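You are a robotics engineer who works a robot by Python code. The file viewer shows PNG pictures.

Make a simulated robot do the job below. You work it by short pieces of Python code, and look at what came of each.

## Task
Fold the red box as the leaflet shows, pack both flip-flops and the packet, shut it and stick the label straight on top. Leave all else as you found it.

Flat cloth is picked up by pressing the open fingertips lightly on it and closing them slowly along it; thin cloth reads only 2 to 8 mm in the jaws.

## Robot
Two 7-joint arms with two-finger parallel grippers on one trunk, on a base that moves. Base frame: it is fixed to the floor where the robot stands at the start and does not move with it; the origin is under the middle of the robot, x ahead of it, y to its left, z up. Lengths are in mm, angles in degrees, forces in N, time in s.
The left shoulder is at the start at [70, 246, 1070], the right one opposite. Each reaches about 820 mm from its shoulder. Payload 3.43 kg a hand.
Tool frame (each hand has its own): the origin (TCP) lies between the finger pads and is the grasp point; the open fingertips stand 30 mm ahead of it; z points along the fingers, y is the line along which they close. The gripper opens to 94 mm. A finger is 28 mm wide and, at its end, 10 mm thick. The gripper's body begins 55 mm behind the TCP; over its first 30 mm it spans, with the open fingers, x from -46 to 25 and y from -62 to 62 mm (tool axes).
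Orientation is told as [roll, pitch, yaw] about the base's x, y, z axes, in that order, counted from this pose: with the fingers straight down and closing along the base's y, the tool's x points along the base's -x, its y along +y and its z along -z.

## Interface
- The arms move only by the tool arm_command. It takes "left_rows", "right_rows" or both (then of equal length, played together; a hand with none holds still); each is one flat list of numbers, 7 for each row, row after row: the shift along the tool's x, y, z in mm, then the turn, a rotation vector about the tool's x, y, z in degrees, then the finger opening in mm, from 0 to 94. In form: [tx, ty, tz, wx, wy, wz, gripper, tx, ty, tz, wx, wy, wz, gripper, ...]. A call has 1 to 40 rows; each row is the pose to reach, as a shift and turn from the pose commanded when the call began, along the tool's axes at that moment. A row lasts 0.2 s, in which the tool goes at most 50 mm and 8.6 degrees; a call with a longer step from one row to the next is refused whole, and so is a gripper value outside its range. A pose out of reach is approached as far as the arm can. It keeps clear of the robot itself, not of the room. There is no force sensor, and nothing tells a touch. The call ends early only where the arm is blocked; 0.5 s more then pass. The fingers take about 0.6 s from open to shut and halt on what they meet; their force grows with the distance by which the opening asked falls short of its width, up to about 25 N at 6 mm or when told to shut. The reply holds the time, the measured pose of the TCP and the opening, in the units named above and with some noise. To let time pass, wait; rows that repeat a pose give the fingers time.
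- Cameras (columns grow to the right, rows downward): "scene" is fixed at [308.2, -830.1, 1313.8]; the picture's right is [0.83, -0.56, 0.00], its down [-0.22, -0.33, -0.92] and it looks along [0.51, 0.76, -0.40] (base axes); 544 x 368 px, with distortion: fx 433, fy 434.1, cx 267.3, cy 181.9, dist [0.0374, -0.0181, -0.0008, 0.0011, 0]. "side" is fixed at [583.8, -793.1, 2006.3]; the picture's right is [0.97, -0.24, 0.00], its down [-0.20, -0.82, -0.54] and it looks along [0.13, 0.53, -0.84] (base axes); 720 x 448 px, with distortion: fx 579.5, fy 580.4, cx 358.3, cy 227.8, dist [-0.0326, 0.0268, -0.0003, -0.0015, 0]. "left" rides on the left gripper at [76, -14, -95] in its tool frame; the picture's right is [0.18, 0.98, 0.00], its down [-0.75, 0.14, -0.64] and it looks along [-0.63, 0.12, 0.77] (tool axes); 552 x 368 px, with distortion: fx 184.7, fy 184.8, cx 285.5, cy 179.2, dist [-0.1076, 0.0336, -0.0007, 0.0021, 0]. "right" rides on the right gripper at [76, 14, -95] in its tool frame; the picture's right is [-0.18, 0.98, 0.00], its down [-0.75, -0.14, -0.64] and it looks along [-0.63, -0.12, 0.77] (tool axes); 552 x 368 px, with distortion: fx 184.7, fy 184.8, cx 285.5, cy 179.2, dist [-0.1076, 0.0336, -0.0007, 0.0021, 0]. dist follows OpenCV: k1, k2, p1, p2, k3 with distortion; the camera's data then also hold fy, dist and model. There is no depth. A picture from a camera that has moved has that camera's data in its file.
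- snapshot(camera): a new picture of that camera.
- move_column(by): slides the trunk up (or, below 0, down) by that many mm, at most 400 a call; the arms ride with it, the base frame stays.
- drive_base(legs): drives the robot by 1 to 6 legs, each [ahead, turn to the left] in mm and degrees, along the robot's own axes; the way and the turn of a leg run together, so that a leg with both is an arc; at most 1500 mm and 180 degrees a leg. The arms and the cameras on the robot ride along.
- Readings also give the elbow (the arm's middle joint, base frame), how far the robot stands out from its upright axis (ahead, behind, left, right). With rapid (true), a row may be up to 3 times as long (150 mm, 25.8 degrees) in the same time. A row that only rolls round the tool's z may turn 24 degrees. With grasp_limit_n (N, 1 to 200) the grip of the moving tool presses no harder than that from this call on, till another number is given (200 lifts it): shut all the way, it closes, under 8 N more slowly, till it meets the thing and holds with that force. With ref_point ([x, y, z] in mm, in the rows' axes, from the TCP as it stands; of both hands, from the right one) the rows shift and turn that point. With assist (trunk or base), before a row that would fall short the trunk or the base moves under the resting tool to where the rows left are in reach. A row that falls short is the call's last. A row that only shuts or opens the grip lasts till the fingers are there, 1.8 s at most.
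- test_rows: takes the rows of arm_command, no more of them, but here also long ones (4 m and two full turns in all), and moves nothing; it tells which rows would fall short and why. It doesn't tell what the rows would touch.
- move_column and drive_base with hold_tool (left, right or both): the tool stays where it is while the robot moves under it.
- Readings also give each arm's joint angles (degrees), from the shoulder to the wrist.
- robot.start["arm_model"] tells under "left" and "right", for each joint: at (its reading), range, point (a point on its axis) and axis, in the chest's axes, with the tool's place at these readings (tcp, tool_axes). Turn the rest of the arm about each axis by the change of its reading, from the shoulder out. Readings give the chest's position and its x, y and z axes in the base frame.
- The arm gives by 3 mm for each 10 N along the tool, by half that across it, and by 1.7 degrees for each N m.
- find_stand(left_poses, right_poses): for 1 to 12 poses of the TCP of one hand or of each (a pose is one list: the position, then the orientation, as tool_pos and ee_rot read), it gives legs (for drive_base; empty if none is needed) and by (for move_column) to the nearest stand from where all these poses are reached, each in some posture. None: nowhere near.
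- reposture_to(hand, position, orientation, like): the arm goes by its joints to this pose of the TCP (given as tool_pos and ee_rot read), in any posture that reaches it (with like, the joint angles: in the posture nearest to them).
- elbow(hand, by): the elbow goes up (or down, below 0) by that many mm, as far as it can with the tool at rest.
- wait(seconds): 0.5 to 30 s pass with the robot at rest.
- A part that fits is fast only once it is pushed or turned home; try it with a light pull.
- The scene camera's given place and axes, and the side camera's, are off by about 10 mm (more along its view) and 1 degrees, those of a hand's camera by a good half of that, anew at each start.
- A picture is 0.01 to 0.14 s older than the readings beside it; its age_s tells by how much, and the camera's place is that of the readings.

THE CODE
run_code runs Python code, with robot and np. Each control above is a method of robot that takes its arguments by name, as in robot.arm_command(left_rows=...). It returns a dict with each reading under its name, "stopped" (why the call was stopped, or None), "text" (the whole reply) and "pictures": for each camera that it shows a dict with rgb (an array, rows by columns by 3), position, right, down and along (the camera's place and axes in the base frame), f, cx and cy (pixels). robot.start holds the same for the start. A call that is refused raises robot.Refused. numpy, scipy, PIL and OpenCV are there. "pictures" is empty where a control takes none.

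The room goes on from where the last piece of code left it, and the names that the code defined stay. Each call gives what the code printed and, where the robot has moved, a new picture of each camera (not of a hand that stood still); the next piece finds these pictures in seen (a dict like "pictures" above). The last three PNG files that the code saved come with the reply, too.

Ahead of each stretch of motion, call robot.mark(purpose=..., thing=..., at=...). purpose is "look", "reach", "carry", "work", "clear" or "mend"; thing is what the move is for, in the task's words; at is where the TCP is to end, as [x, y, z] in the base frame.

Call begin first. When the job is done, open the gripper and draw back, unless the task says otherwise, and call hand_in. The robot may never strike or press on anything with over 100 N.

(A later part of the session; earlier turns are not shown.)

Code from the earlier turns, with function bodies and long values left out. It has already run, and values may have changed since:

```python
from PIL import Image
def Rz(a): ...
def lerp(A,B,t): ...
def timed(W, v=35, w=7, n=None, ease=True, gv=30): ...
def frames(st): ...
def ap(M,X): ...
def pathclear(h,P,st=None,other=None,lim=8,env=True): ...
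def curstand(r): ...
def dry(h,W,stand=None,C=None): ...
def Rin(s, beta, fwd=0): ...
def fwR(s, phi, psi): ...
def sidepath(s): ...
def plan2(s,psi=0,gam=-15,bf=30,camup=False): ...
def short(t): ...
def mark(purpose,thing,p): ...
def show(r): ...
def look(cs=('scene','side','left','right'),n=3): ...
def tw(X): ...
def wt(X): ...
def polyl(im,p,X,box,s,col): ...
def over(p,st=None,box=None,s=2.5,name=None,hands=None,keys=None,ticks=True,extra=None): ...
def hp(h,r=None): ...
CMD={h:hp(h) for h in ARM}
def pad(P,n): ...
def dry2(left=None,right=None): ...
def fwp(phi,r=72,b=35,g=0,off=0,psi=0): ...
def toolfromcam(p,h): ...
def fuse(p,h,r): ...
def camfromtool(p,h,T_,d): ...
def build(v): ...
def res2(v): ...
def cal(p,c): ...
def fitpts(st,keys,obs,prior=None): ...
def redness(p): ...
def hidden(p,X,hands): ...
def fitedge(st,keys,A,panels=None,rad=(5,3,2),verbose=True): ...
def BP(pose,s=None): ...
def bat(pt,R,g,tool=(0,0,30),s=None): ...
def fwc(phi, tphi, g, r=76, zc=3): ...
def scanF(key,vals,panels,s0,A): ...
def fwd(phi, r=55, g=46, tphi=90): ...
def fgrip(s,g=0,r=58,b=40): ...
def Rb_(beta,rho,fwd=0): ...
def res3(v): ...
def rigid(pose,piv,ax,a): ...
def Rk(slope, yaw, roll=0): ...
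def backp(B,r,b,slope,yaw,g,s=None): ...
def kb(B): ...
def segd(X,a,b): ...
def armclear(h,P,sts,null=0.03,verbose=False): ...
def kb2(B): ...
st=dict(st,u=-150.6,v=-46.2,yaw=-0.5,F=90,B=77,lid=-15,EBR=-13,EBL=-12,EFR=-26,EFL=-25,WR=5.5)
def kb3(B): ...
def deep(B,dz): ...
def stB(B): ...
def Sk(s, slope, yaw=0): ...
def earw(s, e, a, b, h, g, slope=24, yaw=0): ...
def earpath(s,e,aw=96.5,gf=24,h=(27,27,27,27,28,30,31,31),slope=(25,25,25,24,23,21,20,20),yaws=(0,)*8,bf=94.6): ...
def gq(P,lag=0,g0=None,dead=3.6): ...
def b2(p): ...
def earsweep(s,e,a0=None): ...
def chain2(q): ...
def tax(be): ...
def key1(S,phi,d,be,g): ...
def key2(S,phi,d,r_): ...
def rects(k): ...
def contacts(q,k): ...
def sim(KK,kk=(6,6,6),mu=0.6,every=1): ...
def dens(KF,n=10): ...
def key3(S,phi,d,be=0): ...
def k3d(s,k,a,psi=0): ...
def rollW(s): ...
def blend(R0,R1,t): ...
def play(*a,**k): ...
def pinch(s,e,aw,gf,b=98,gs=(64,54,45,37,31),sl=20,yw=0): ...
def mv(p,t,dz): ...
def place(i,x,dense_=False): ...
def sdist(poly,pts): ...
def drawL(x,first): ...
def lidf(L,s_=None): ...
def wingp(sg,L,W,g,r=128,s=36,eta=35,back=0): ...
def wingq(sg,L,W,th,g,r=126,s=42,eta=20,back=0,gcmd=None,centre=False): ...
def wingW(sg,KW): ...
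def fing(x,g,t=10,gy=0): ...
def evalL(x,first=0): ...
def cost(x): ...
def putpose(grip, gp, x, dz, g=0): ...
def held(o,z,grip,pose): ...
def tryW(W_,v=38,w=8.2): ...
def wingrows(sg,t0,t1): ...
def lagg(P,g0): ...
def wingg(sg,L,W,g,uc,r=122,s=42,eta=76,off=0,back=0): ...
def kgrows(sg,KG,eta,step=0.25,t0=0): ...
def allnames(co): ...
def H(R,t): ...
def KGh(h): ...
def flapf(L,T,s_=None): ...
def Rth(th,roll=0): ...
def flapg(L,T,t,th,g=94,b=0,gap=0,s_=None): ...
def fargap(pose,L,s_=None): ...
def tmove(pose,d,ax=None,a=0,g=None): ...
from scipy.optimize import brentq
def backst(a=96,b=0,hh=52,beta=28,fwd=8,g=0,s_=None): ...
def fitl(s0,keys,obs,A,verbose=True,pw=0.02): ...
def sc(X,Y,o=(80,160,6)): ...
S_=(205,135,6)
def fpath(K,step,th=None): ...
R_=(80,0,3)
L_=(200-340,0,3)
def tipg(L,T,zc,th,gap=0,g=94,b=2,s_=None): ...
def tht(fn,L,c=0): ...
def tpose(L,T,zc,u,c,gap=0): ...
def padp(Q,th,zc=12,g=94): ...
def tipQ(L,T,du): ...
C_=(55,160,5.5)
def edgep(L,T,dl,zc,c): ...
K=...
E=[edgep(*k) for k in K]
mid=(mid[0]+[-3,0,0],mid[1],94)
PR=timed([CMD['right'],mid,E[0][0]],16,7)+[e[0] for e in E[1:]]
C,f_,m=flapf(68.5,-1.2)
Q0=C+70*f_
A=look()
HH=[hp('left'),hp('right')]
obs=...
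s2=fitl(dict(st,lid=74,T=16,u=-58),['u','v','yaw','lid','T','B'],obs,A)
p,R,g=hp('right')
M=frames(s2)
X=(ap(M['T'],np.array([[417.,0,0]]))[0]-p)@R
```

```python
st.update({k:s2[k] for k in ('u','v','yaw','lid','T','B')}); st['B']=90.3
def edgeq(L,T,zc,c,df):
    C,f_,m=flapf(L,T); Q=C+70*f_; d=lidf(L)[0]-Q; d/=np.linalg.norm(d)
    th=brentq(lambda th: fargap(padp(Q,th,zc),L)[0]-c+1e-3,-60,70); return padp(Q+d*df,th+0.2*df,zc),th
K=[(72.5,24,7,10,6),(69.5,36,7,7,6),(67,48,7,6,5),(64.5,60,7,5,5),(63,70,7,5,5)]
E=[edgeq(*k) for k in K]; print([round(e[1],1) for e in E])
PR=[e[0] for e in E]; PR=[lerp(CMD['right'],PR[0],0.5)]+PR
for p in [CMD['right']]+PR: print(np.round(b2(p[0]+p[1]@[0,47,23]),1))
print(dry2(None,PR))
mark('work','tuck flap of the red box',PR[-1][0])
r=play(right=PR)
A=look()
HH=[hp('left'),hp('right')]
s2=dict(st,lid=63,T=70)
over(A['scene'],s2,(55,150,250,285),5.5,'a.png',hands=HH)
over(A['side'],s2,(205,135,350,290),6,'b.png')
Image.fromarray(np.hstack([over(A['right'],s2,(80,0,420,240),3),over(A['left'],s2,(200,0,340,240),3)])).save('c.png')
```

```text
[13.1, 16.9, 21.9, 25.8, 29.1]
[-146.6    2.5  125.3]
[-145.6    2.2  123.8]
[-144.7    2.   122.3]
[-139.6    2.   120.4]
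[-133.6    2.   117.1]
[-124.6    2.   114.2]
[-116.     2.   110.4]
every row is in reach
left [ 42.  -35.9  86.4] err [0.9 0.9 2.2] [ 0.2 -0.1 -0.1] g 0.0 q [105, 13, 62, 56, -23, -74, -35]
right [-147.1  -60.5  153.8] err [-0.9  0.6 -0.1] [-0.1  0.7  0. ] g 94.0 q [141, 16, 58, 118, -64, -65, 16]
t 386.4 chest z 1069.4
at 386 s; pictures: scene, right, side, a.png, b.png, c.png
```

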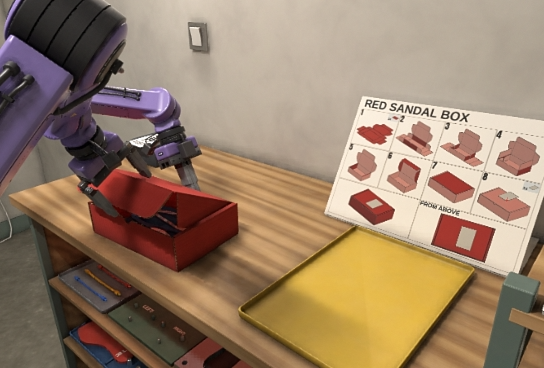

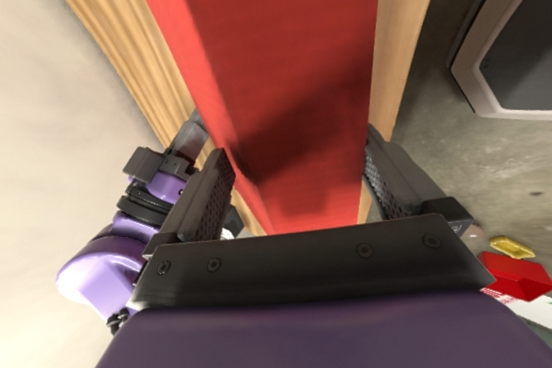

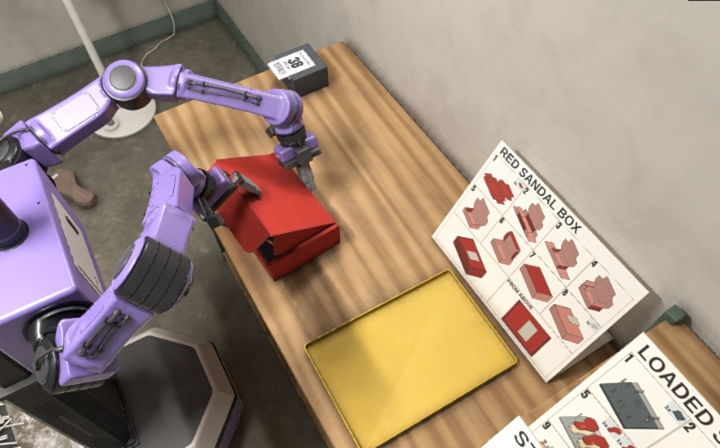

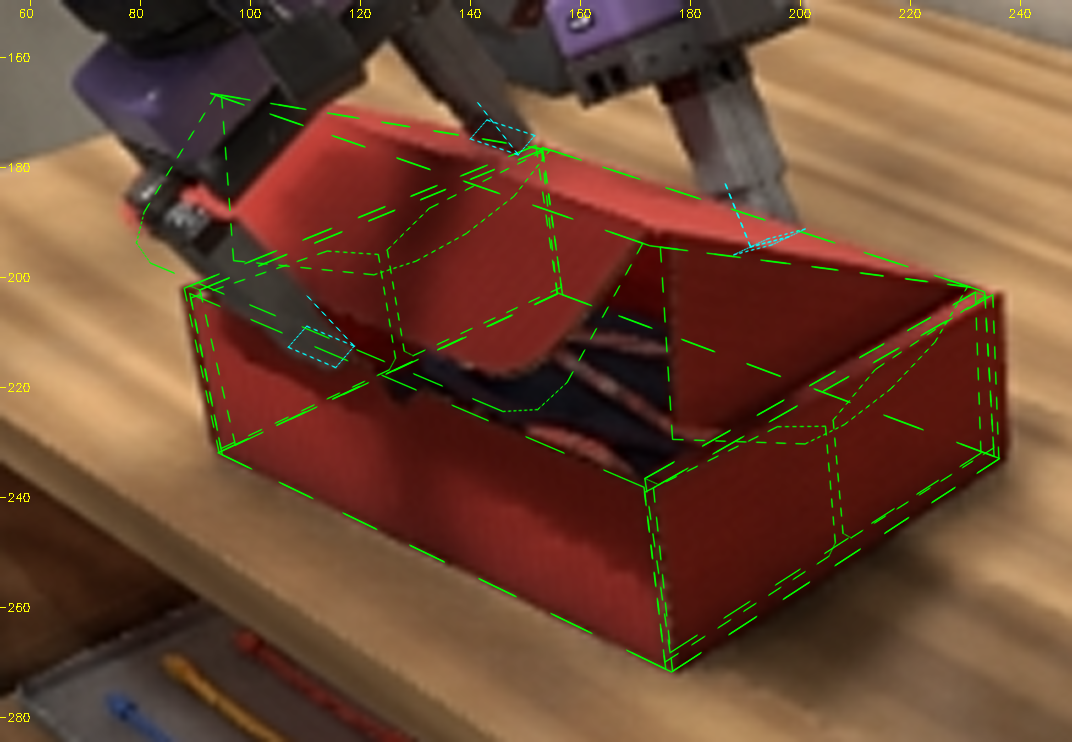

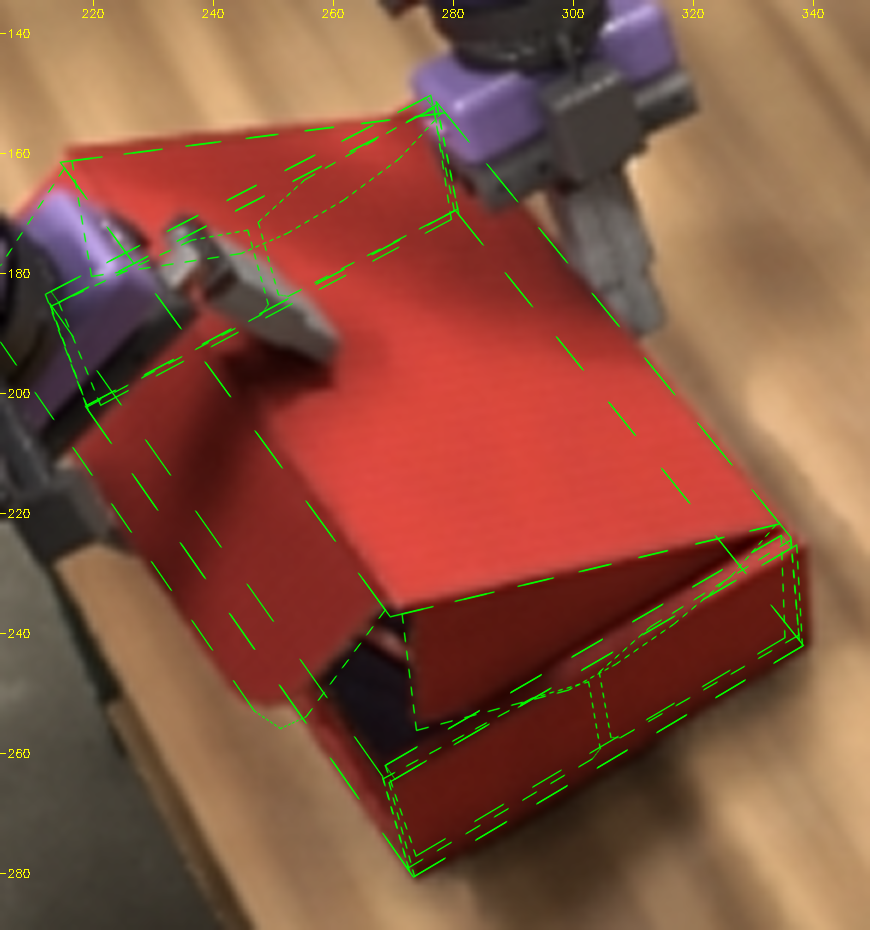

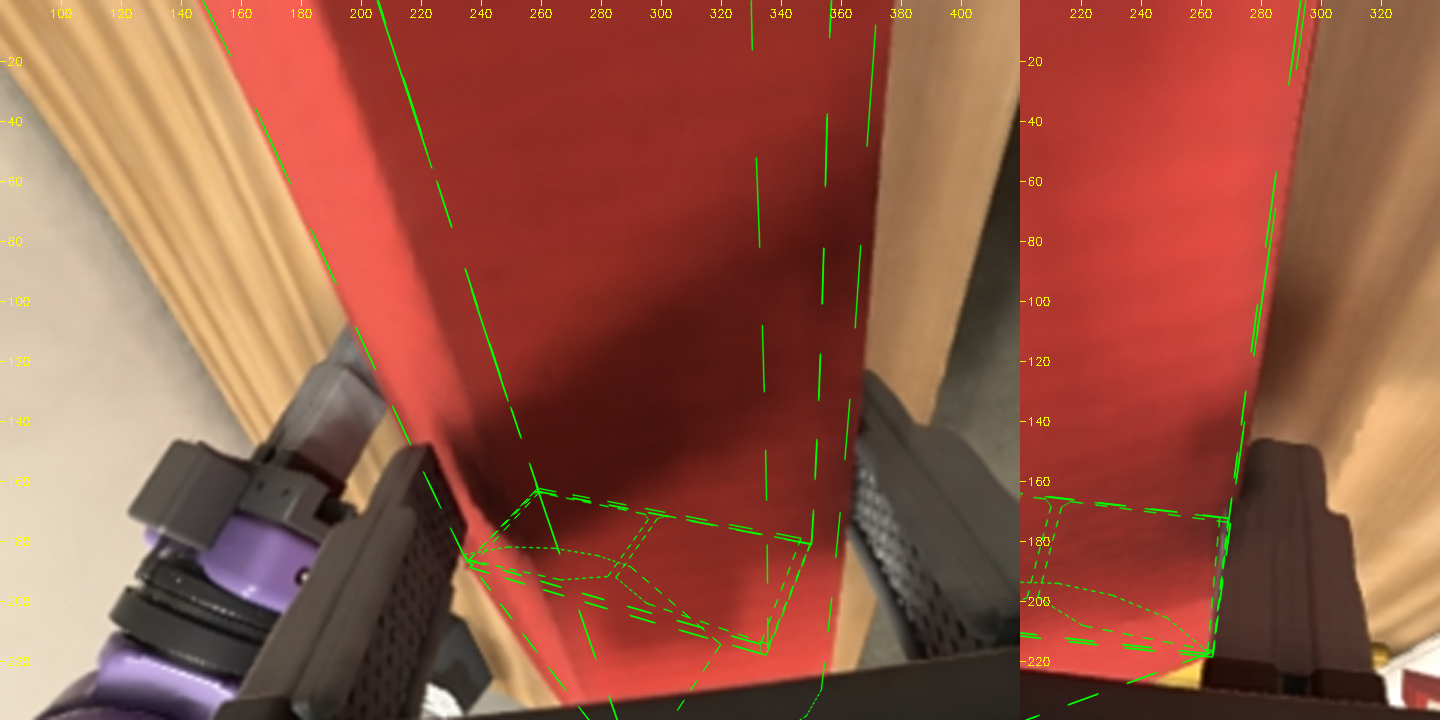

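```python
C_=(55,150,5.5)
obs=[('side',sc(413,880,S_),'base',(-91.5,-138,-1),None),('side',sc(812,647,S_),'base',(91.5,-138,-1),None),('side',sc(396,604,S_),'lid',(347,-126.5,-1),None),('side',sc(66,146,S_),'lid',(347,126.5,-1),None),
 ('scene',sc(672,672,C_),'base',(-91.5,-138,-1),None),('scene',sc(1010,457,C_),'base',(91.5,-138,-1),None),('scene',sc(214,450,C_),'base',(-92,137,-1),None),
 ('scene',sc(460,366,C_),'T',(417,-103,0),(417,103,0)),('scene',sc(655,232,C_),'lid',(347,-126.5,0),None),('scene',sc(590,312,C_),'T',(347,-123,0),(400,-123,0)),
 ('right',sc(205,2,R_),'lid',(167,-126,-1),(167,126,-1)),('right',sc(385,400,R_),'lid',(167,-126,-1),(167,126,-1)),
 ('right',sc(325,10,R_),'lid',(347,-126,-1),(347,126,-1)),('right',sc(575,690,R_),'lid',(347,-126,-1),(347,126,-1)),
 ('right',sc(891,10,R_),'T',(417,-103,-1),(417,103,-1)),('right',sc(866,360,R_),'T',(417,-103,-1),(417,103,-1)),('right',sc(833,670,R_),'T',(417,-103,-1),(417,103,-1)),
 ('left',sc(1314,10,L_),'B',(167,-126,-1),(167,126,-1)),('left',sc(1250,420,L_),'B',(167,-126,-1),(167,126,-1))]
s2=fitl(dict(st,lid=61,T=60),['u','v','yaw','lid','T'],obs,A)
st.update({k:s2[k] for k in ('u','v','yaw','lid','T')})
p,R,g=hp('right'); M=frames(s2); X=(ap(M['T'],np.array([[417.,0,0]]))[0]-p)@R; print('tip in tool',np.round(X,1),'far',fargap((p,R,g),s2['lid'],s2),'b',b2(p)[1])
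pathclear('left',[hp('left')],s2,lim=8)
for L,T in [(60,25),(60,35),(60,50),(60,70),(60,90),(61,106),(66,106),(72,102)]:
    th=tht(lambda t:flapg(L,T,52,t),L); p=flapg(L,T,52,th); C,f_,m=flapf(L,T); print(L,T,round(th,1),fargap(p,L),np.round(b2(p[0]+p[1]@[0,47,30]),1),np.round(b2(p[0]+p[1]@[0,57,30]),1),np.round(C+70*f_,1))
```

```text
{'u': -59.4, 'v': -56.7, 'yaw': 4.3, 'lid': 61.2, 'T': 63.7} [[0.3, 0.1], [-1.0, 0.0], [0.0, -0.1], [-0.4, 0.5], [0.3, 0.7], [-1.4, 0.6], [0.3, 1.1], [0.6], [-0.0, -0.5], [-0.1], [-1.5], [0.7], [-0.5], [2.2], [0.6], [-0.5], [-0.5], [-0.2], [0.0]]
tip in tool [ 2.8 47.5  8.9] far [  1.9 142.9] b 2.7944777042483504
left 1 clear: fin-/lid -1.1@0, fin-/B 0.1@0, tip-/B 0.4@0, tip-/lid 0.5@0
60 25 -16.3 [ -0.  137.2] [-116.8    0.   175.1] [-126.4    0.   177.9] [-135.     0.   173.3]
60 35 -11.1 [ -0.  135.6] [-117.4    0.   166.1] [-127.2    0.   168. ] [-135.     0.   161.1]
60 50 -4.1 [ -0.  131.4] [-115.3   -0.   152.6] [-125.3   -0.   153.3] [-131.1    0.   143.3]
60 70 2.9 [ -0.  122.1] [-107.3    0.   136.4] [-117.3   -0.   135.9] [-118.9    0.   122.2]
60 90 6.1 [ -0.  107.4] [-94.2  -0.  123.9] [-104.2   -0.   122.8] [-100.3    0.   106.6]
61 106 6.3 [-0.  92.2] [-81.8  -0.  114.6] [-91.8   0.  113.5] [-82.6   0.   96.3]
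66 106 11.3 [-0.  92.2] [-84.4   0.   99.4] [-94.2   0.   97.4] [-83.6   0.   81.1]
72 102 17.8 [-0.  96.2] [-89.4  -0.   81.5] [-98.9  -0.   78.4] [-87.9   0.   63.2]
at 386 s; pictures: none, as the robot has not moved
```

```python
def faceq(L,T,t,c,gap=0):
    th=tht(lambda x:flapg(L,T,t,x,b=2,gap=gap),L,c); return flapg(L,T,t,th,b=2,gap=gap)
def tipq(L,T,zc,c,out=0):
    C,f_,m=flapf(L,T); Q=C+70*f_+[-out,0,0]
    th=brentq(lambda th: fargap(padp(Q,th,zc),L)[0]-c+1e-3,-60,70); return padp(Q,th,zc)
L0=61
Wp=[CMD['right'],tipq(L0,50,21,3),tipq(L0,37,20,3,1.5),tipq(L0,28,12,4,4),tipq(L0,27,-9,7,4),faceq(L0,26,60,8,4),faceq(L0,30,54,7,1),faceq(60.5,42,54,4),faceq(60,56,54,3),faceq(60,70,54,3),faceq(60,80,54,3)]
PR=timed(Wp,13,6)
for p in PR: print(np.round(b2(p[0]+p[1]@[0,47,30]),1),round(np.degrees(np.arcsin(p[1][0,2])),1),fargap(p,L0))
print(dry2(None,PR))
mark('work','tuck flap of the red box',PR[-1][0])
r=play(right=PR)
A=look()
HH=[hp('left'),hp('right')]
s2=dict(st,lid=60,T=80)
over(A['scene'],s2,(55,150,250,285),5.5,'a.png',hands=HH)
over(A['side'],s2,(205,135,350,290),6,'b.png')
Image.fromarray(np.hstack([over(A['right'],s2,(80,0,420,240),3),over(A['left'],s2,(200,0,340,240),3)])).save('c.png')
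```

```text
[-116.3    2.1  109.2] 27.5 [  2.7 144.7]
[-124.4    2.   120.2] 21.9 [  3.  149.7]
[-130.4    2.   130.6] 16.3 [  3. 153.]
[-135.4    2.   141.5] 10.7 [  3.3 156.5]
[-139.6    2.   153. ] 5.0 [  3.9 160.2]
[-140.     2.   163.9] -0.6 [  5.3 161.1]
[-139.8    2.   175. ] -6.2 [  6.8 162.2]
[-129.8    2.   175.2] -8.9 [  7.7 151.9]
[-120.8    2.   166.8] -7.6 [  6.8 140.8]
[-118.2    2.   154. ] -2.0 [  5.2 136.1]
[-112.7    2.   141.8] 3.6 [  5.2 129.9]
[-106.3    2.   132.2] 7.4 [  5.1 123.3]
[-102.6    2.   128. ] 8.8 [  5.  119.4]
every row is in reach
left [ 40.6 -35.6  85.5] err [-0.4  1.2  1.3] [0.2 0.  0. ] g 0.0 q [105, 13, 62, 57, -23, -74, -35]
right [-121.7  -59.2  166.7] err [-1.6  0.1  1.8] [-0.1  0.1  0.1] g 94.0 q [132, 14, 61, 97, -35, -82, -3]
t 389.5 chest z 1069.8
at 390 s; pictures: scene, right, side, a.png, b.png, c.png
```

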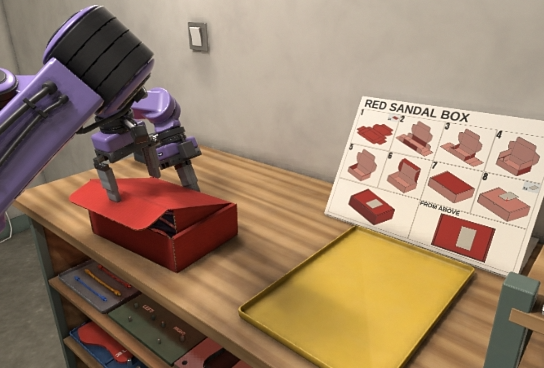

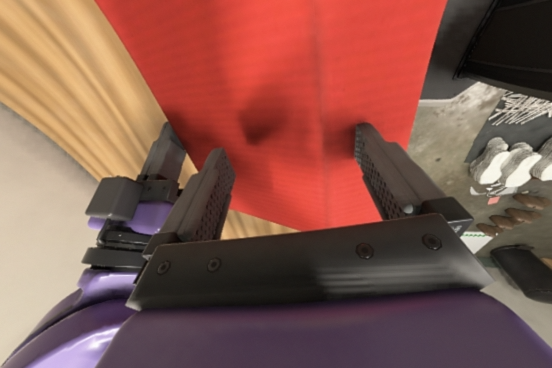

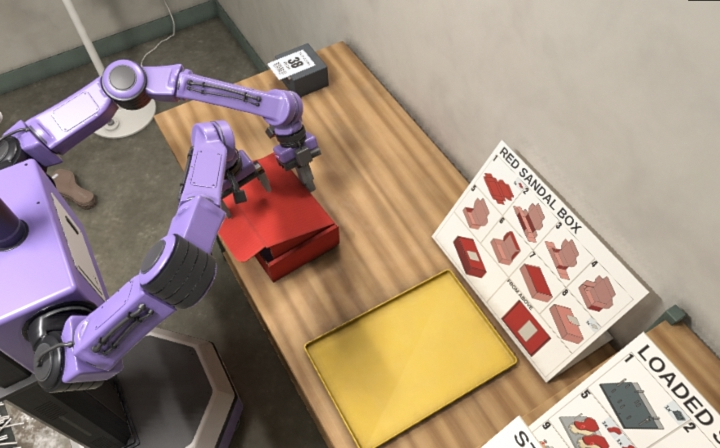

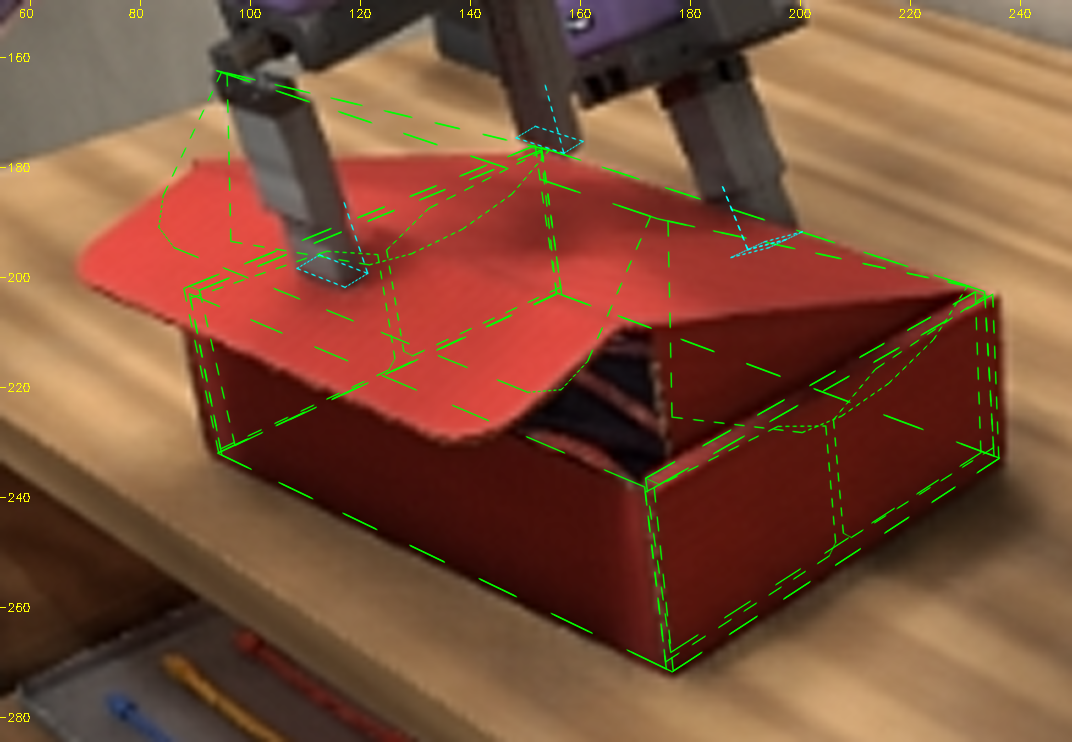

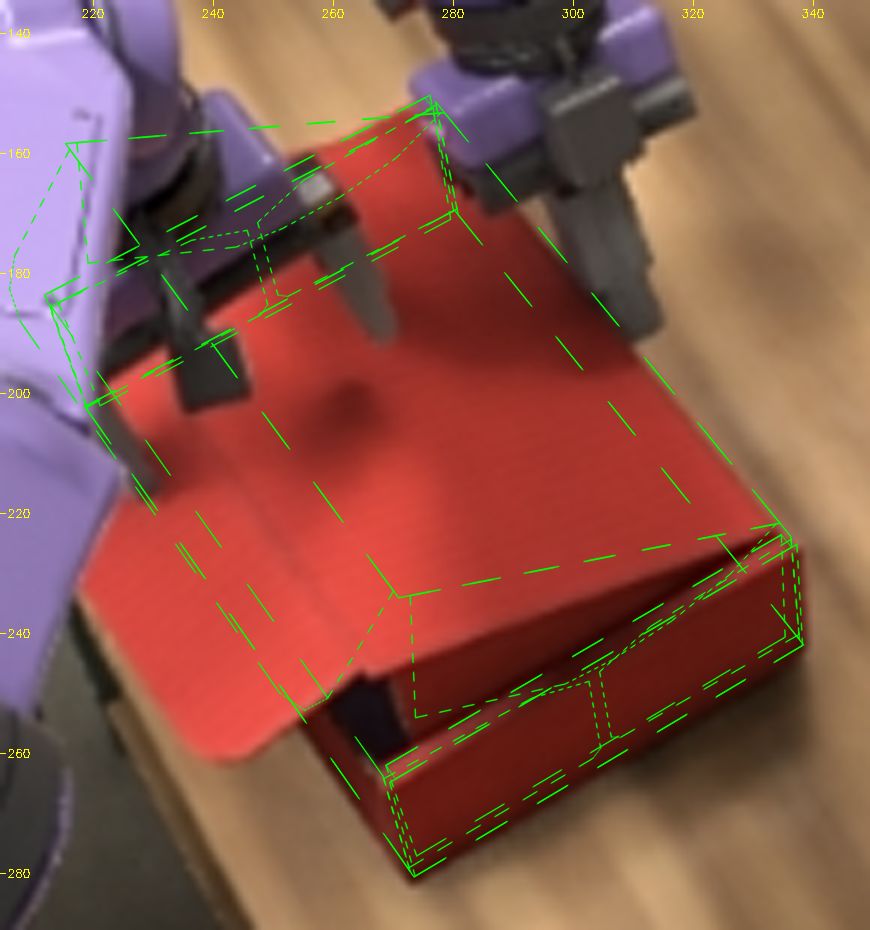

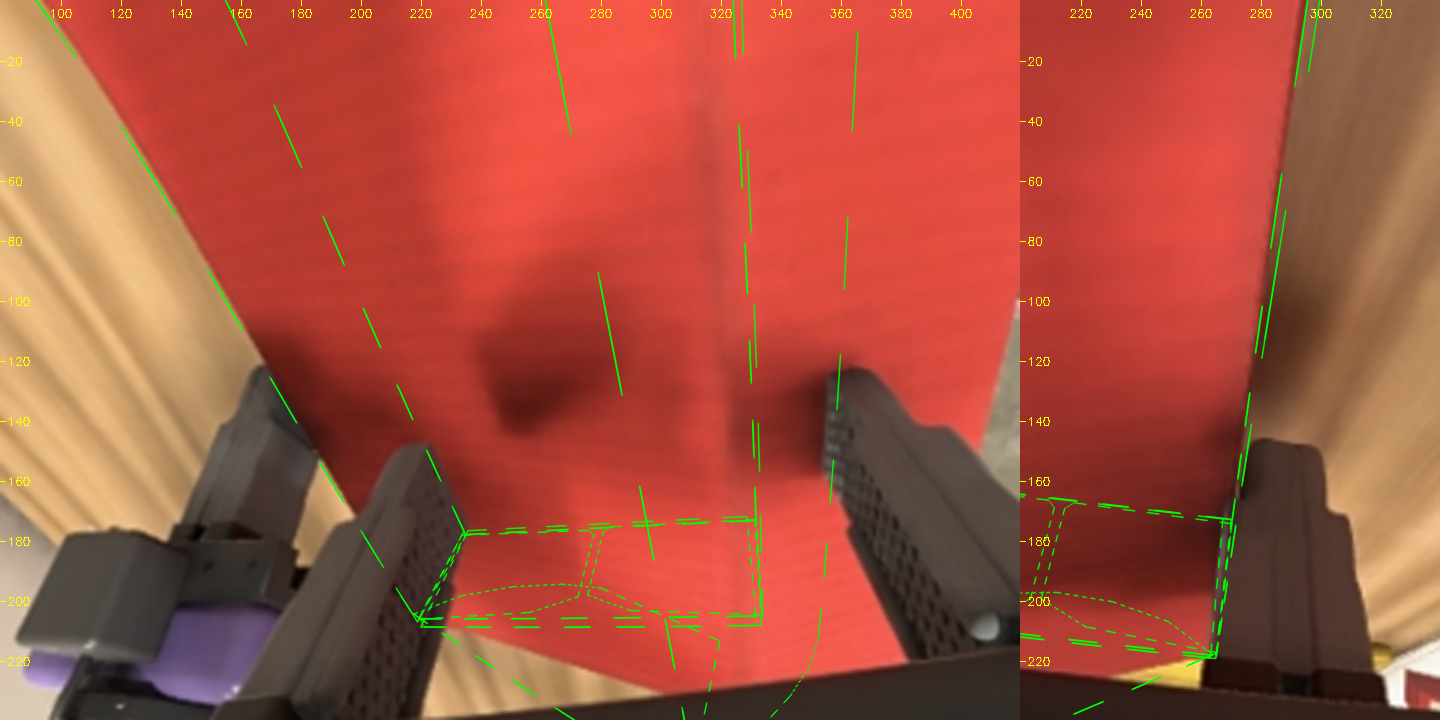

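```python
obs=[('side',sc(412,881,S_),'base',(-91.5,-138,-1),None),('side',sc(808,649,S_),'base',(91.5,-138,-1),None),('side',sc(371,680,S_),'lid',(347,-126.5,-1),None),
 ('scene',sc(670,673,C_),'base',(-91.5,-138,-1),None),('scene',sc(1007,459,C_),'base',(91.5,-138,-1),None),('scene',sc(212,450,C_),'base',(-92,137,-1),None),
 ('scene',sc(400,424,C_),'T',(417,-103,0),(417,103,0)),('scene',sc(120,300,C_),'T',(417,-103,0),(417,103,0)),('scene',sc(630,328,C_),'lid',(347,-126.5,0),None),('scene',sc(194,160,C_),'lid',(347,126.5,0),None),
 ('right',sc(48,2,R_),'lid',(167,-126,-1),(167,126,-1)),('right',sc(355,510,R_),'lid',(167,-126,-1),(167,126,-1)),
 ('right',sc(716,200,R_),'lid',(347,-126,-1),(347,126,-1)),('right',sc(738,620,R_),'lid',(347,-126,-1),(347,126,-1)),
 ('right',sc(1017,300,R_),'T',(417,-103,-1),(417,103,-1)),('right',sc(982,445,R_),'T',(417,-103,-1),(417,103,-1)),
 ('left',sc(1298,10,L_),'B',(167,-126,-1),(167,126,-1)),('left',sc(1245,420,L_),'B',(167,-126,-1),(167,126,-1))]
s2=fitl(dict(st,lid=72,T=33),['u','v','yaw','lid','T'],obs,A)
p,R,g=hp('right'); C,f_,m=flapf(s2['lid'],s2['T'])
for y in (47,57): X=Rz(-s2['yaw'])@(p+R@[0,y,30]-[s2['u'],s2['v'],0])-C; print('t',round(X@f_,1),'gap',round(X@m-3.4,1),'b',round(X[1],1))
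st.update(lid=s2['lid'],T=s2['T'])
L1=round(s2['lid'],1)
def tipr(L,T,zc,c,out=0,thmin=-90):
    C,f_,m=flapf(L,T); Q=C+70*f_+[-out,0,0]
    th=brentq(lambda th: fargap(padp(Q,th,zc),L)[0]-c+1e-3,-60,70); return padp(Q,max(th,thmin),zc)
Wp=[CMD['right'],flapg(L1,26,45,2,b=2,gap=5),tipr(L1,26,-8,3,2),tipr(L1,27,8,1,7),tipr(L1,28,12,1,1),tipr(69,42,12,1,-3),tipr(65,62,12,1,-3),tipr(61.5,84,12,1,-3),tipr(59.5,104,12,1,-3),tipr(58.5,118,12,1,-3),tipr(58,129,12,1,-3,20)]
PR=timed(Wp,14,6)
for p in PR: print(np.round(b2(p[0]+p[1]@[0,47,30]),1),np.round(b2(p[0]+p[1]@[0,57,30])[2],1),round(np.degrees(np.arcsin(p[1][0,2])),1),fargap(p,58))
pathclear('right',PR[-4:],dict(st,lid=58,T=129),hp('left'),lim=20)
print(dry2(None,PR))
```

```text
{'u': -62.0, 'v': -58.0, 'yaw': 4.3, 'lid': 71.4, 'T': 36.6} [[-0.3, 0.9], [-1.0, 0.5], [0.1, -1.5], [-0.0, 1.3], [-1.2, 0.9], [-0.0, 1.7], [0.5], [0.7], [0.4, -0.6], [-0.0, 0.3], [-1.4], [-1.1], [-0.5], [1.3], [0.4], [-0.2], [-0.5], [0.8]]
t 22.0 gap -1.1 b 3.1
t 31.8 gap 0.5 b 3.1
[-110.1    2.   130.9] 129.7 6.6 [ -5.5 125.2]
[-126.3    2.   137.1] 136.7 1.9 [-15.1 137.7]
[-140.4    2.   135.1] 135.0 0.9 [-25.7 147.7]
[-151.9    2.   131.4] 131.1 1.4 [-34.3 155.9]
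[-154.     2.   121.4] 120.1 7.3 [-36.  158.1]
[-147.9    2.   111.7] 109.6 11.9 [-35.3 152.8]
[-136.8    2.   105.6] 102.6 17.7 [-28.  147.3]
[-124.2    2.   101.5] 97.4 23.6 [-19. 142.]
[-109.5    2.    97.6] 93.1 27.0 [-11.5 132.2]
[-95.1   2.   94.2] 89.5 28.1 [ -5.8 119.7]
[-83.3   2.   91.9] 87.5 26.1 [ -3.2 105.8]
[-72.2   2.   90.4] 86.4 23.4 [-1.1 91.7]
[-61.8   2.   90. ] 86.7 19.3 [ 0.1 77.3]
[-51.5   2.   91.2] 87.8 19.5 [ 6.7 69.4]
[-46.4   2.   91.8] 88.4 19.9 [10.5 66.1]
right 4 clear: fin-/otherhand -8.3@3, tip+/T -4.3@3, tip-/otherhand -2.9@3, fin+/T -0.3@3, tip-/lid 2.0@0, body/lid 3.5@3, body/T 3.5@3, fin+/lid 11.1@3, tip+/F 13.2@0, body/otherhand 13.2@3, fin-/lid 17.5@0
every row is in reach
at 390 s; pictures: scene, side
```

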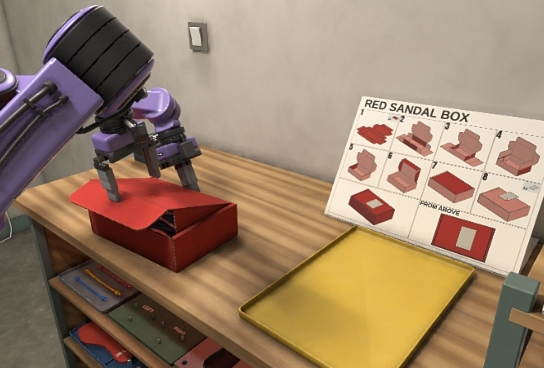

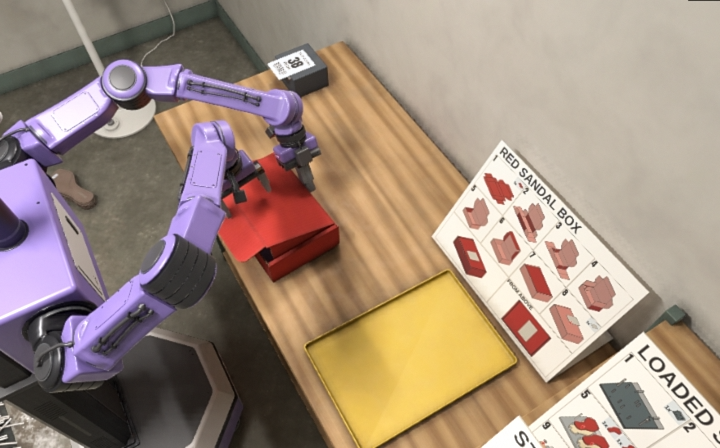

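```python
Wp=[CMD['right'],flapg(L1,26,45,2,b=2,gap=5),tipr(L1,26,-8,2,3),tipr(L1,27,8,0,8),tipr(L1,28,9,0,2),tipr(69,42,9,0,-3),tipr(65,62,9,0,-3),tipr(62,84,9,0,-3),tipr(60,102,9,0.5,-3),tipr(59,116,9,1,-3,25),tipr(58.5,128,9,1,-3,27)]
PR=timed(Wp,13,6)
for p in PR: print(np.round(b2(p[0]+p[1]@[0,47,30]),1),np.round(b2(p[0]+p[1]@[0,57,30])[2],1),round(np.degrees(np.arcsin(p[1][0,2])),1),fargap(p,58.5))
pathclear('right',PR[-1:],dict(st,lid=58.5,T=130),hp('left'),lim=20)
print(dry2(None,PR))
mark('mend','tuck flap of the red box',PR[-1][0])
n1=next(i for i,p in enumerate(PR) if i>5 and b2(p[0]+p[1]@[0,47,30])[0]>-98)+1
r=play(right=PR[:n1]); PRrest=PR[n1:]
A=look()
HH=[hp('left'),hp('right')]
s2=dict(st,lid=61,T=90)
over(A['scene'],s2,(55,150,250,285),5.5,'a.png',hands=HH)
over(A['side'],s2,(205,135,350,290),6,'b.png')
Image.fromarray(np.hstack([over(A['right'],s2,(80,0,420,240),3),over(A['left'],s2,(200,0,340,240),3)])).save('c.png')
```

```text
[-109.6    2.   130.7] 129.5 6.8 [ -4.1 124.9]
[-124.9    2.   136.8] 136.4 2.2 [-13.  136.7]
[-138.3    2.   135.5] 135.3 0.9 [-23.  146.2]
[-151.5    2.   133.7] 133.8 -0.3 [-33.  155.6]
[-154.5    2.   124.1] 123.2 5.2 [-35.3 158.1]
[-153.1    2.   115.5] 113.8 9.8 [-36.  157.2]
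[-140.9    2.   109.8] 107.3 14.0 [-29.5 148.6]
[-128.4    2.   104.9] 101.5 20.0 [-20.6 142.7]
[-114.8    2.   100.4] 96.3 24.2 [-13.2 134.4]
[-100.3    2.    95.6] 91.1 26.6 [ -7.5 122.9]
[-88.9   2.   93.8] 89.5 25.1 [ -4.5 110.1]
[-77.    2.   92.3] 88.2 24.2 [-0.4 97.9]
[-63.5   2.   92. ] 87.8 24.9 [ 7.1 87.2]
[-52.8   2.   93.1] 88.7 26.3 [14.8 80.6]
[-47.9   2.   93.7] 89.1 26.9 [18.5 77.6]
right 1 clear: tip+/T -1.9@0, tip-/otherhand -1.1@0, fin-/otherhand 1.2@0, fin+/T 3.8@0, body/lid 8.7@0, body/T 8.7@0, fin+/lid 19.9@0
every row is in reach
left [ 42.1 -35.7  85.6] err [1.1 1.1 1.4] [ 0.1 -0.3  0. ] g 0.0 q [105, 13, 62, 56, -23, -74, -35]
right [-122.9  -57.2  148.6] err [-4.3  1.9  7.7] [ 0.3 -2.4  0. ] g 94.1 q [138, 14, 56, 111, -61, -64, 11]
t 392.3 chest z 1069.8
at 392 s; pictures: scene, right, side, a.png, b.png, c.png
```

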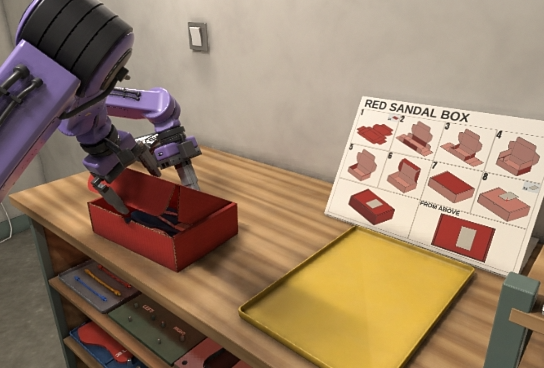

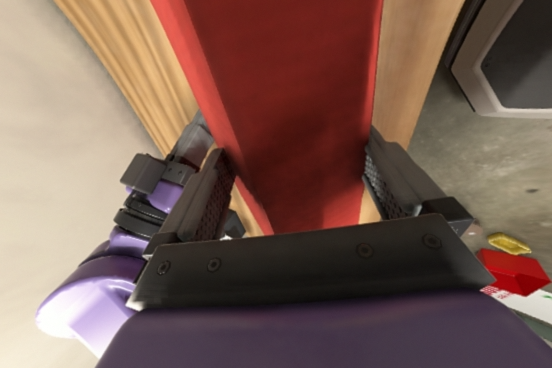

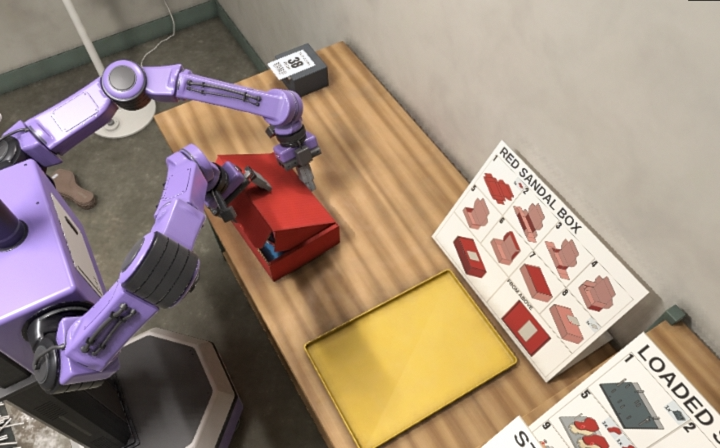

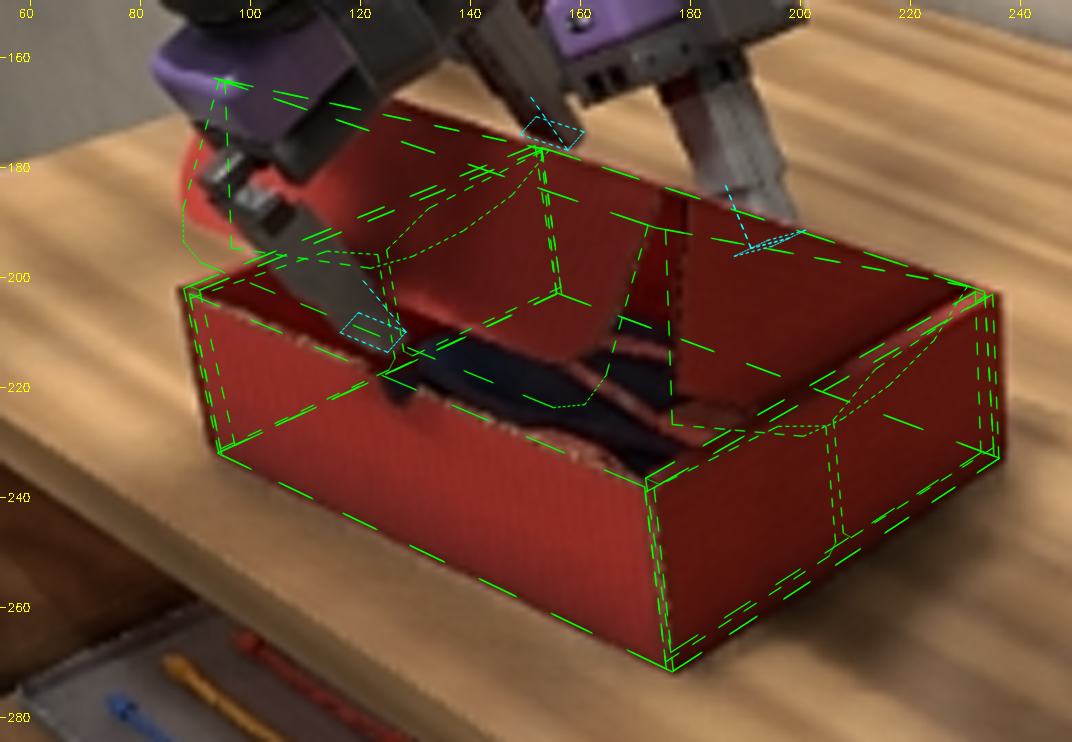

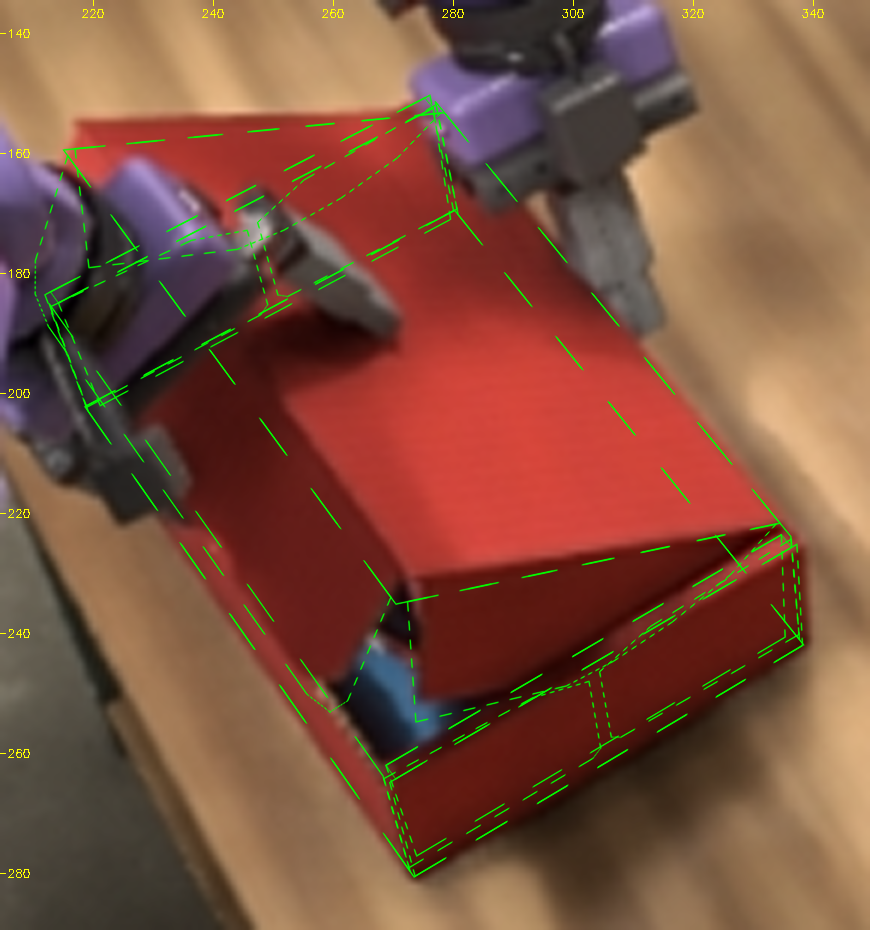

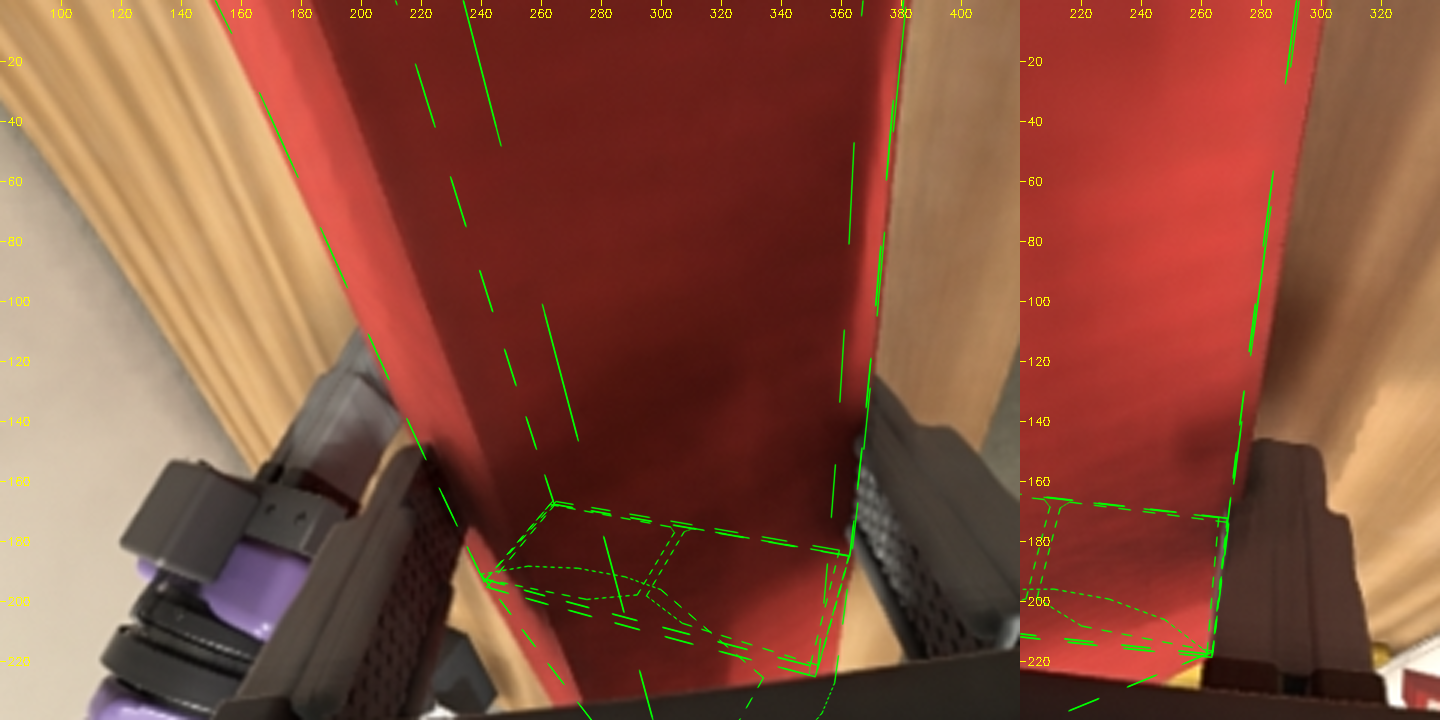

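```python
obs=[('side',sc(413,880,S_),'base',(-91.5,-138,-1),None),('side',sc(812,647,S_),'base',(91.5,-138,-1),None),('side',sc(413,577,S_),'lid',(347,-126.5,-1),None),('side',sc(75,120,S_),'lid',(347,126.5,-1),None),
 ('scene',sc(672,672,C_),'base',(-91.5,-138,-1),None),('scene',sc(1010,457,C_),'base',(91.5,-138,-1),None),('scene',sc(212,450,C_),'base',(-92,137,-1),None),
 ('scene',sc(440,315,C_),'T',(417,-103,0),(417,103,0)),('scene',sc(520,352,C_),'T',(417,-103,0),(417,103,0)),('scene',sc(632,275,C_),'T',(347,-123,0),(400,-123,0)),
 ('right',sc(215,2,R_),'lid',(167,-126,-1),(167,126,-1)),('right',sc(398,400,R_),'lid',(167,-126,-1),(167,126,-1)),
 ('right',sc(310,10,R_),'lid',(347,-126,-1),(347,126,-1)),('right',sc(580,690,R_),'lid',(347,-126,-1),(347,126,-1)),
 ('right',sc(907,10,R_),'T',(417,-103,-1),(417,103,-1)),('right',sc(876,360,R_),'T',(417,-103,-1),(417,103,-1)),('right',sc(838,670,R_),'T',(417,-103,-1),(417,103,-1)),
 ('left',sc(1324,10,L_),'B',(167,-126,-1),(167,126,-1)),('left',sc(1254,420,L_),'B',(167,-126,-1),(167,126,-1))]
s2=fitl(dict(st,lid=56,T=82),['u','v','yaw','lid','T'],obs,A)
p,R,g=hp('right'); M=frames(s2); X=(ap(M['T'],np.array([[417.,0,0],[347,0,0]]))-p)@R; print('tip, crease in tool',np.round(X,1),'far',fargap((p,R,g),s2['lid'],s2),'th',np.degrees(np.arcsin(R[0,2])))
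st.update(lid=s2['lid'],T=s2['T'])
K=[(57,90,21,3,-2,0),(57,100,21,3,-2,34),(57,110,21,3,-2,36),(57,120,21,3,-2,38),(57,129,21,3,-2,40)]
PR=[tipr(*k) for k in K]
for p,k in zip(PR,K):
    M=frames(dict(st,lid=k[0],T=k[1])); X=(ap(M['T'],np.array([[347.,0,0]]))-p[0])@p[1]
    print(np.round(b2(p[0]+p[1]@[0,47,30]),1),np.round(b2(p[0]+p[1]@[0,57,30])[2],1),round(np.degrees(np.arcsin(p[1][0,2])),1),fargap(p,57),'crease',np.round(X[0],1))
pathclear('right',PR[-1:],dict(st,lid=57,T=131),hp('left'),lim=20)
print(dry2(None,PR))
```

```text
{'u': -58.3, 'v': -56.8, 'yaw': 4.3, 'lid': 57.0, 'T': 85.8} [[0.7, -0.1], [-0.6, -0.1], [-0.3, -0.2], [0.1, 0.2], [0.7, 0.4], [-1.1, 0.4], [1.2, 0.9], [1.7], [0.9], [-0.7], [-1.4], [-1.2], [0.1], [-1.1], [0.3], [-0.5], [-0.2], [0.2], [0.0]]
tip, crease in tool [[  4.3  48.2   9.1]
 [  4.3 -14.9 -21. ]] far [ -1.6 119.7] th 27.508225387032592
[-85.7   2.   98.5] 93.4 30.9 [  3.  118.2] crease [  2.  -13.2 -22.1]
[-74.    2.   93.4] 87.8 33.9 [  7.1 110.1] crease [  2.   -9.1 -29.7]
[-61.8   2.   90. ] 84.2 35.9 [ 12.1 101.1] crease [  2.   -3.2 -37.6]
[-49.1   2.   88.8] 82.6 37.9 [19.1 92.9] crease [  2.    3.7 -44.6]
[-37.5   2.   89.5] 83.1 39.9 [27.  86.7] crease [  2.   10.4 -49.9]
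right 1 clear: tip-/otherhand -2.0@0, tip+/T -1.2@0, fin+/T 2.3@0, body/lid 4.1@0, body/T 4.1@0, fin-/otherhand 10.9@0
every row is in reach
at 392 s; pictures: scene, side
```

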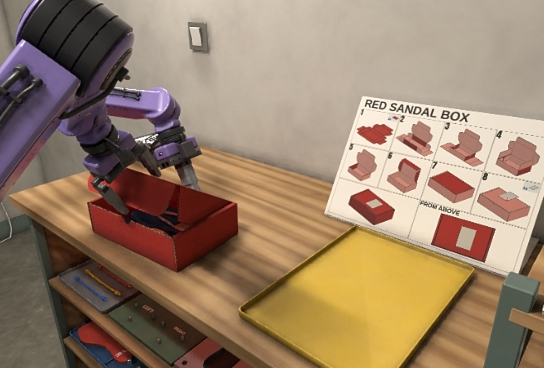

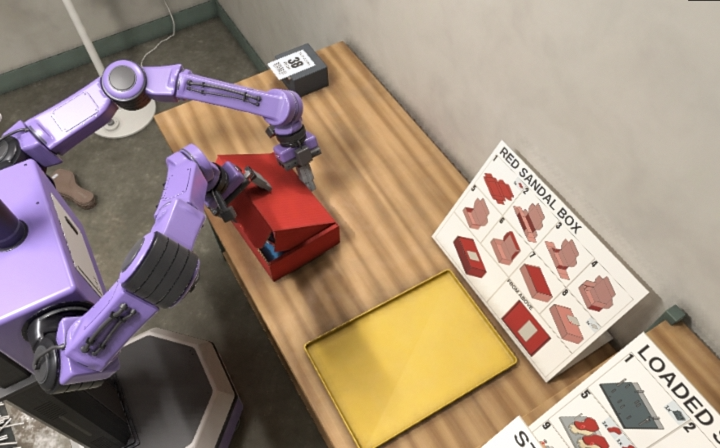

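```python
st.update(u=-58.8)
Wb=[PR[-1],tipr(57,112,21,4,0,35),tipr(57,92,21,4,0),tipr(57,72,21,4,1),tipr(57,54,20,4,3),tipr(57,47,8,5,6),tipr(57,46,-7,6,4),faceq(57,47,58,6,3)]
PB=timed(Wb,17,7)
for p in PB: print(np.round(b2(p[0]+p[1]@[0,47,30]),1),np.round(b2(p[0]+p[1]@[0,57,30])[2],1),round(np.degrees(np.arcsin(p[1][0,2])),1),fargap(p,57))
PA=PR+[PR[-1]]+PB
print(dry2(None,PA))
mark('work','tuck flap of the red box',PA[-1][0])
r=play(right=PA)
A=look()
HH=[hp('left'),hp('right')]
s2=dict(st,lid=57,T=57)
over(A['scene'],s2,(55,150,250,285),5.5,'a.png',hands=HH)
over(A['side'],s2,(205,135,350,290),6,'b.png')
Image.fromarray(np.hstack([over(A['right'],s2,(80,0,420,240),3),over(A['left'],s2,(200,0,340,240),3)])).save('c.png')
```

```text
[-46.8   2.   89.4] 83.2 38.0 [21.  91.5]
[-65.1   2.   90.5] 84.9 34.6 [  9.9 102.2]
[-81.    2.   96.2] 90.7 33.2 [  5.2 116.5]
[-95.2   2.  105.4] 100.2 31.5 [  4.  130.9]
[-108.6    2.   116.9] 112.1 28.4 [  4.  143.8]
[-121.1    2.   131.4] 127.7 22.1 [  4.  153.3]
[-129.6    2.   145.6] 142.9 15.7 [  4.7 160. ]
[-132.8    2.   157.2] 155.6 9.4 [  5.4 161.5]
[-131.6    2.   166.5] 166.0 3.1 [  6.  159.2]
[-122.5    2.   167.1] 167.2 -0.8 [  6.  148.1]
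[-118.2    2.   167.4] 167.9 -2.7 [  6.  143.1]
every row is in reach
left [ 41.3 -36.5  86.7] err [0.3 0.3 2.5] [0.1 0.  0. ] g 0.0 q [105, 13, 62, 57, -23, -74, -35]
right [-128.6  -59.4  194.5] err [-0.   0.6 -0.7] [ 0. -0.  0.] g 94.0 q [132, 11, 61, 88, -16, -95, -7]
t 396.4 chest z 1070.0
at 396 s; pictures: scene, right, side, a.png, b.png, c.png
```

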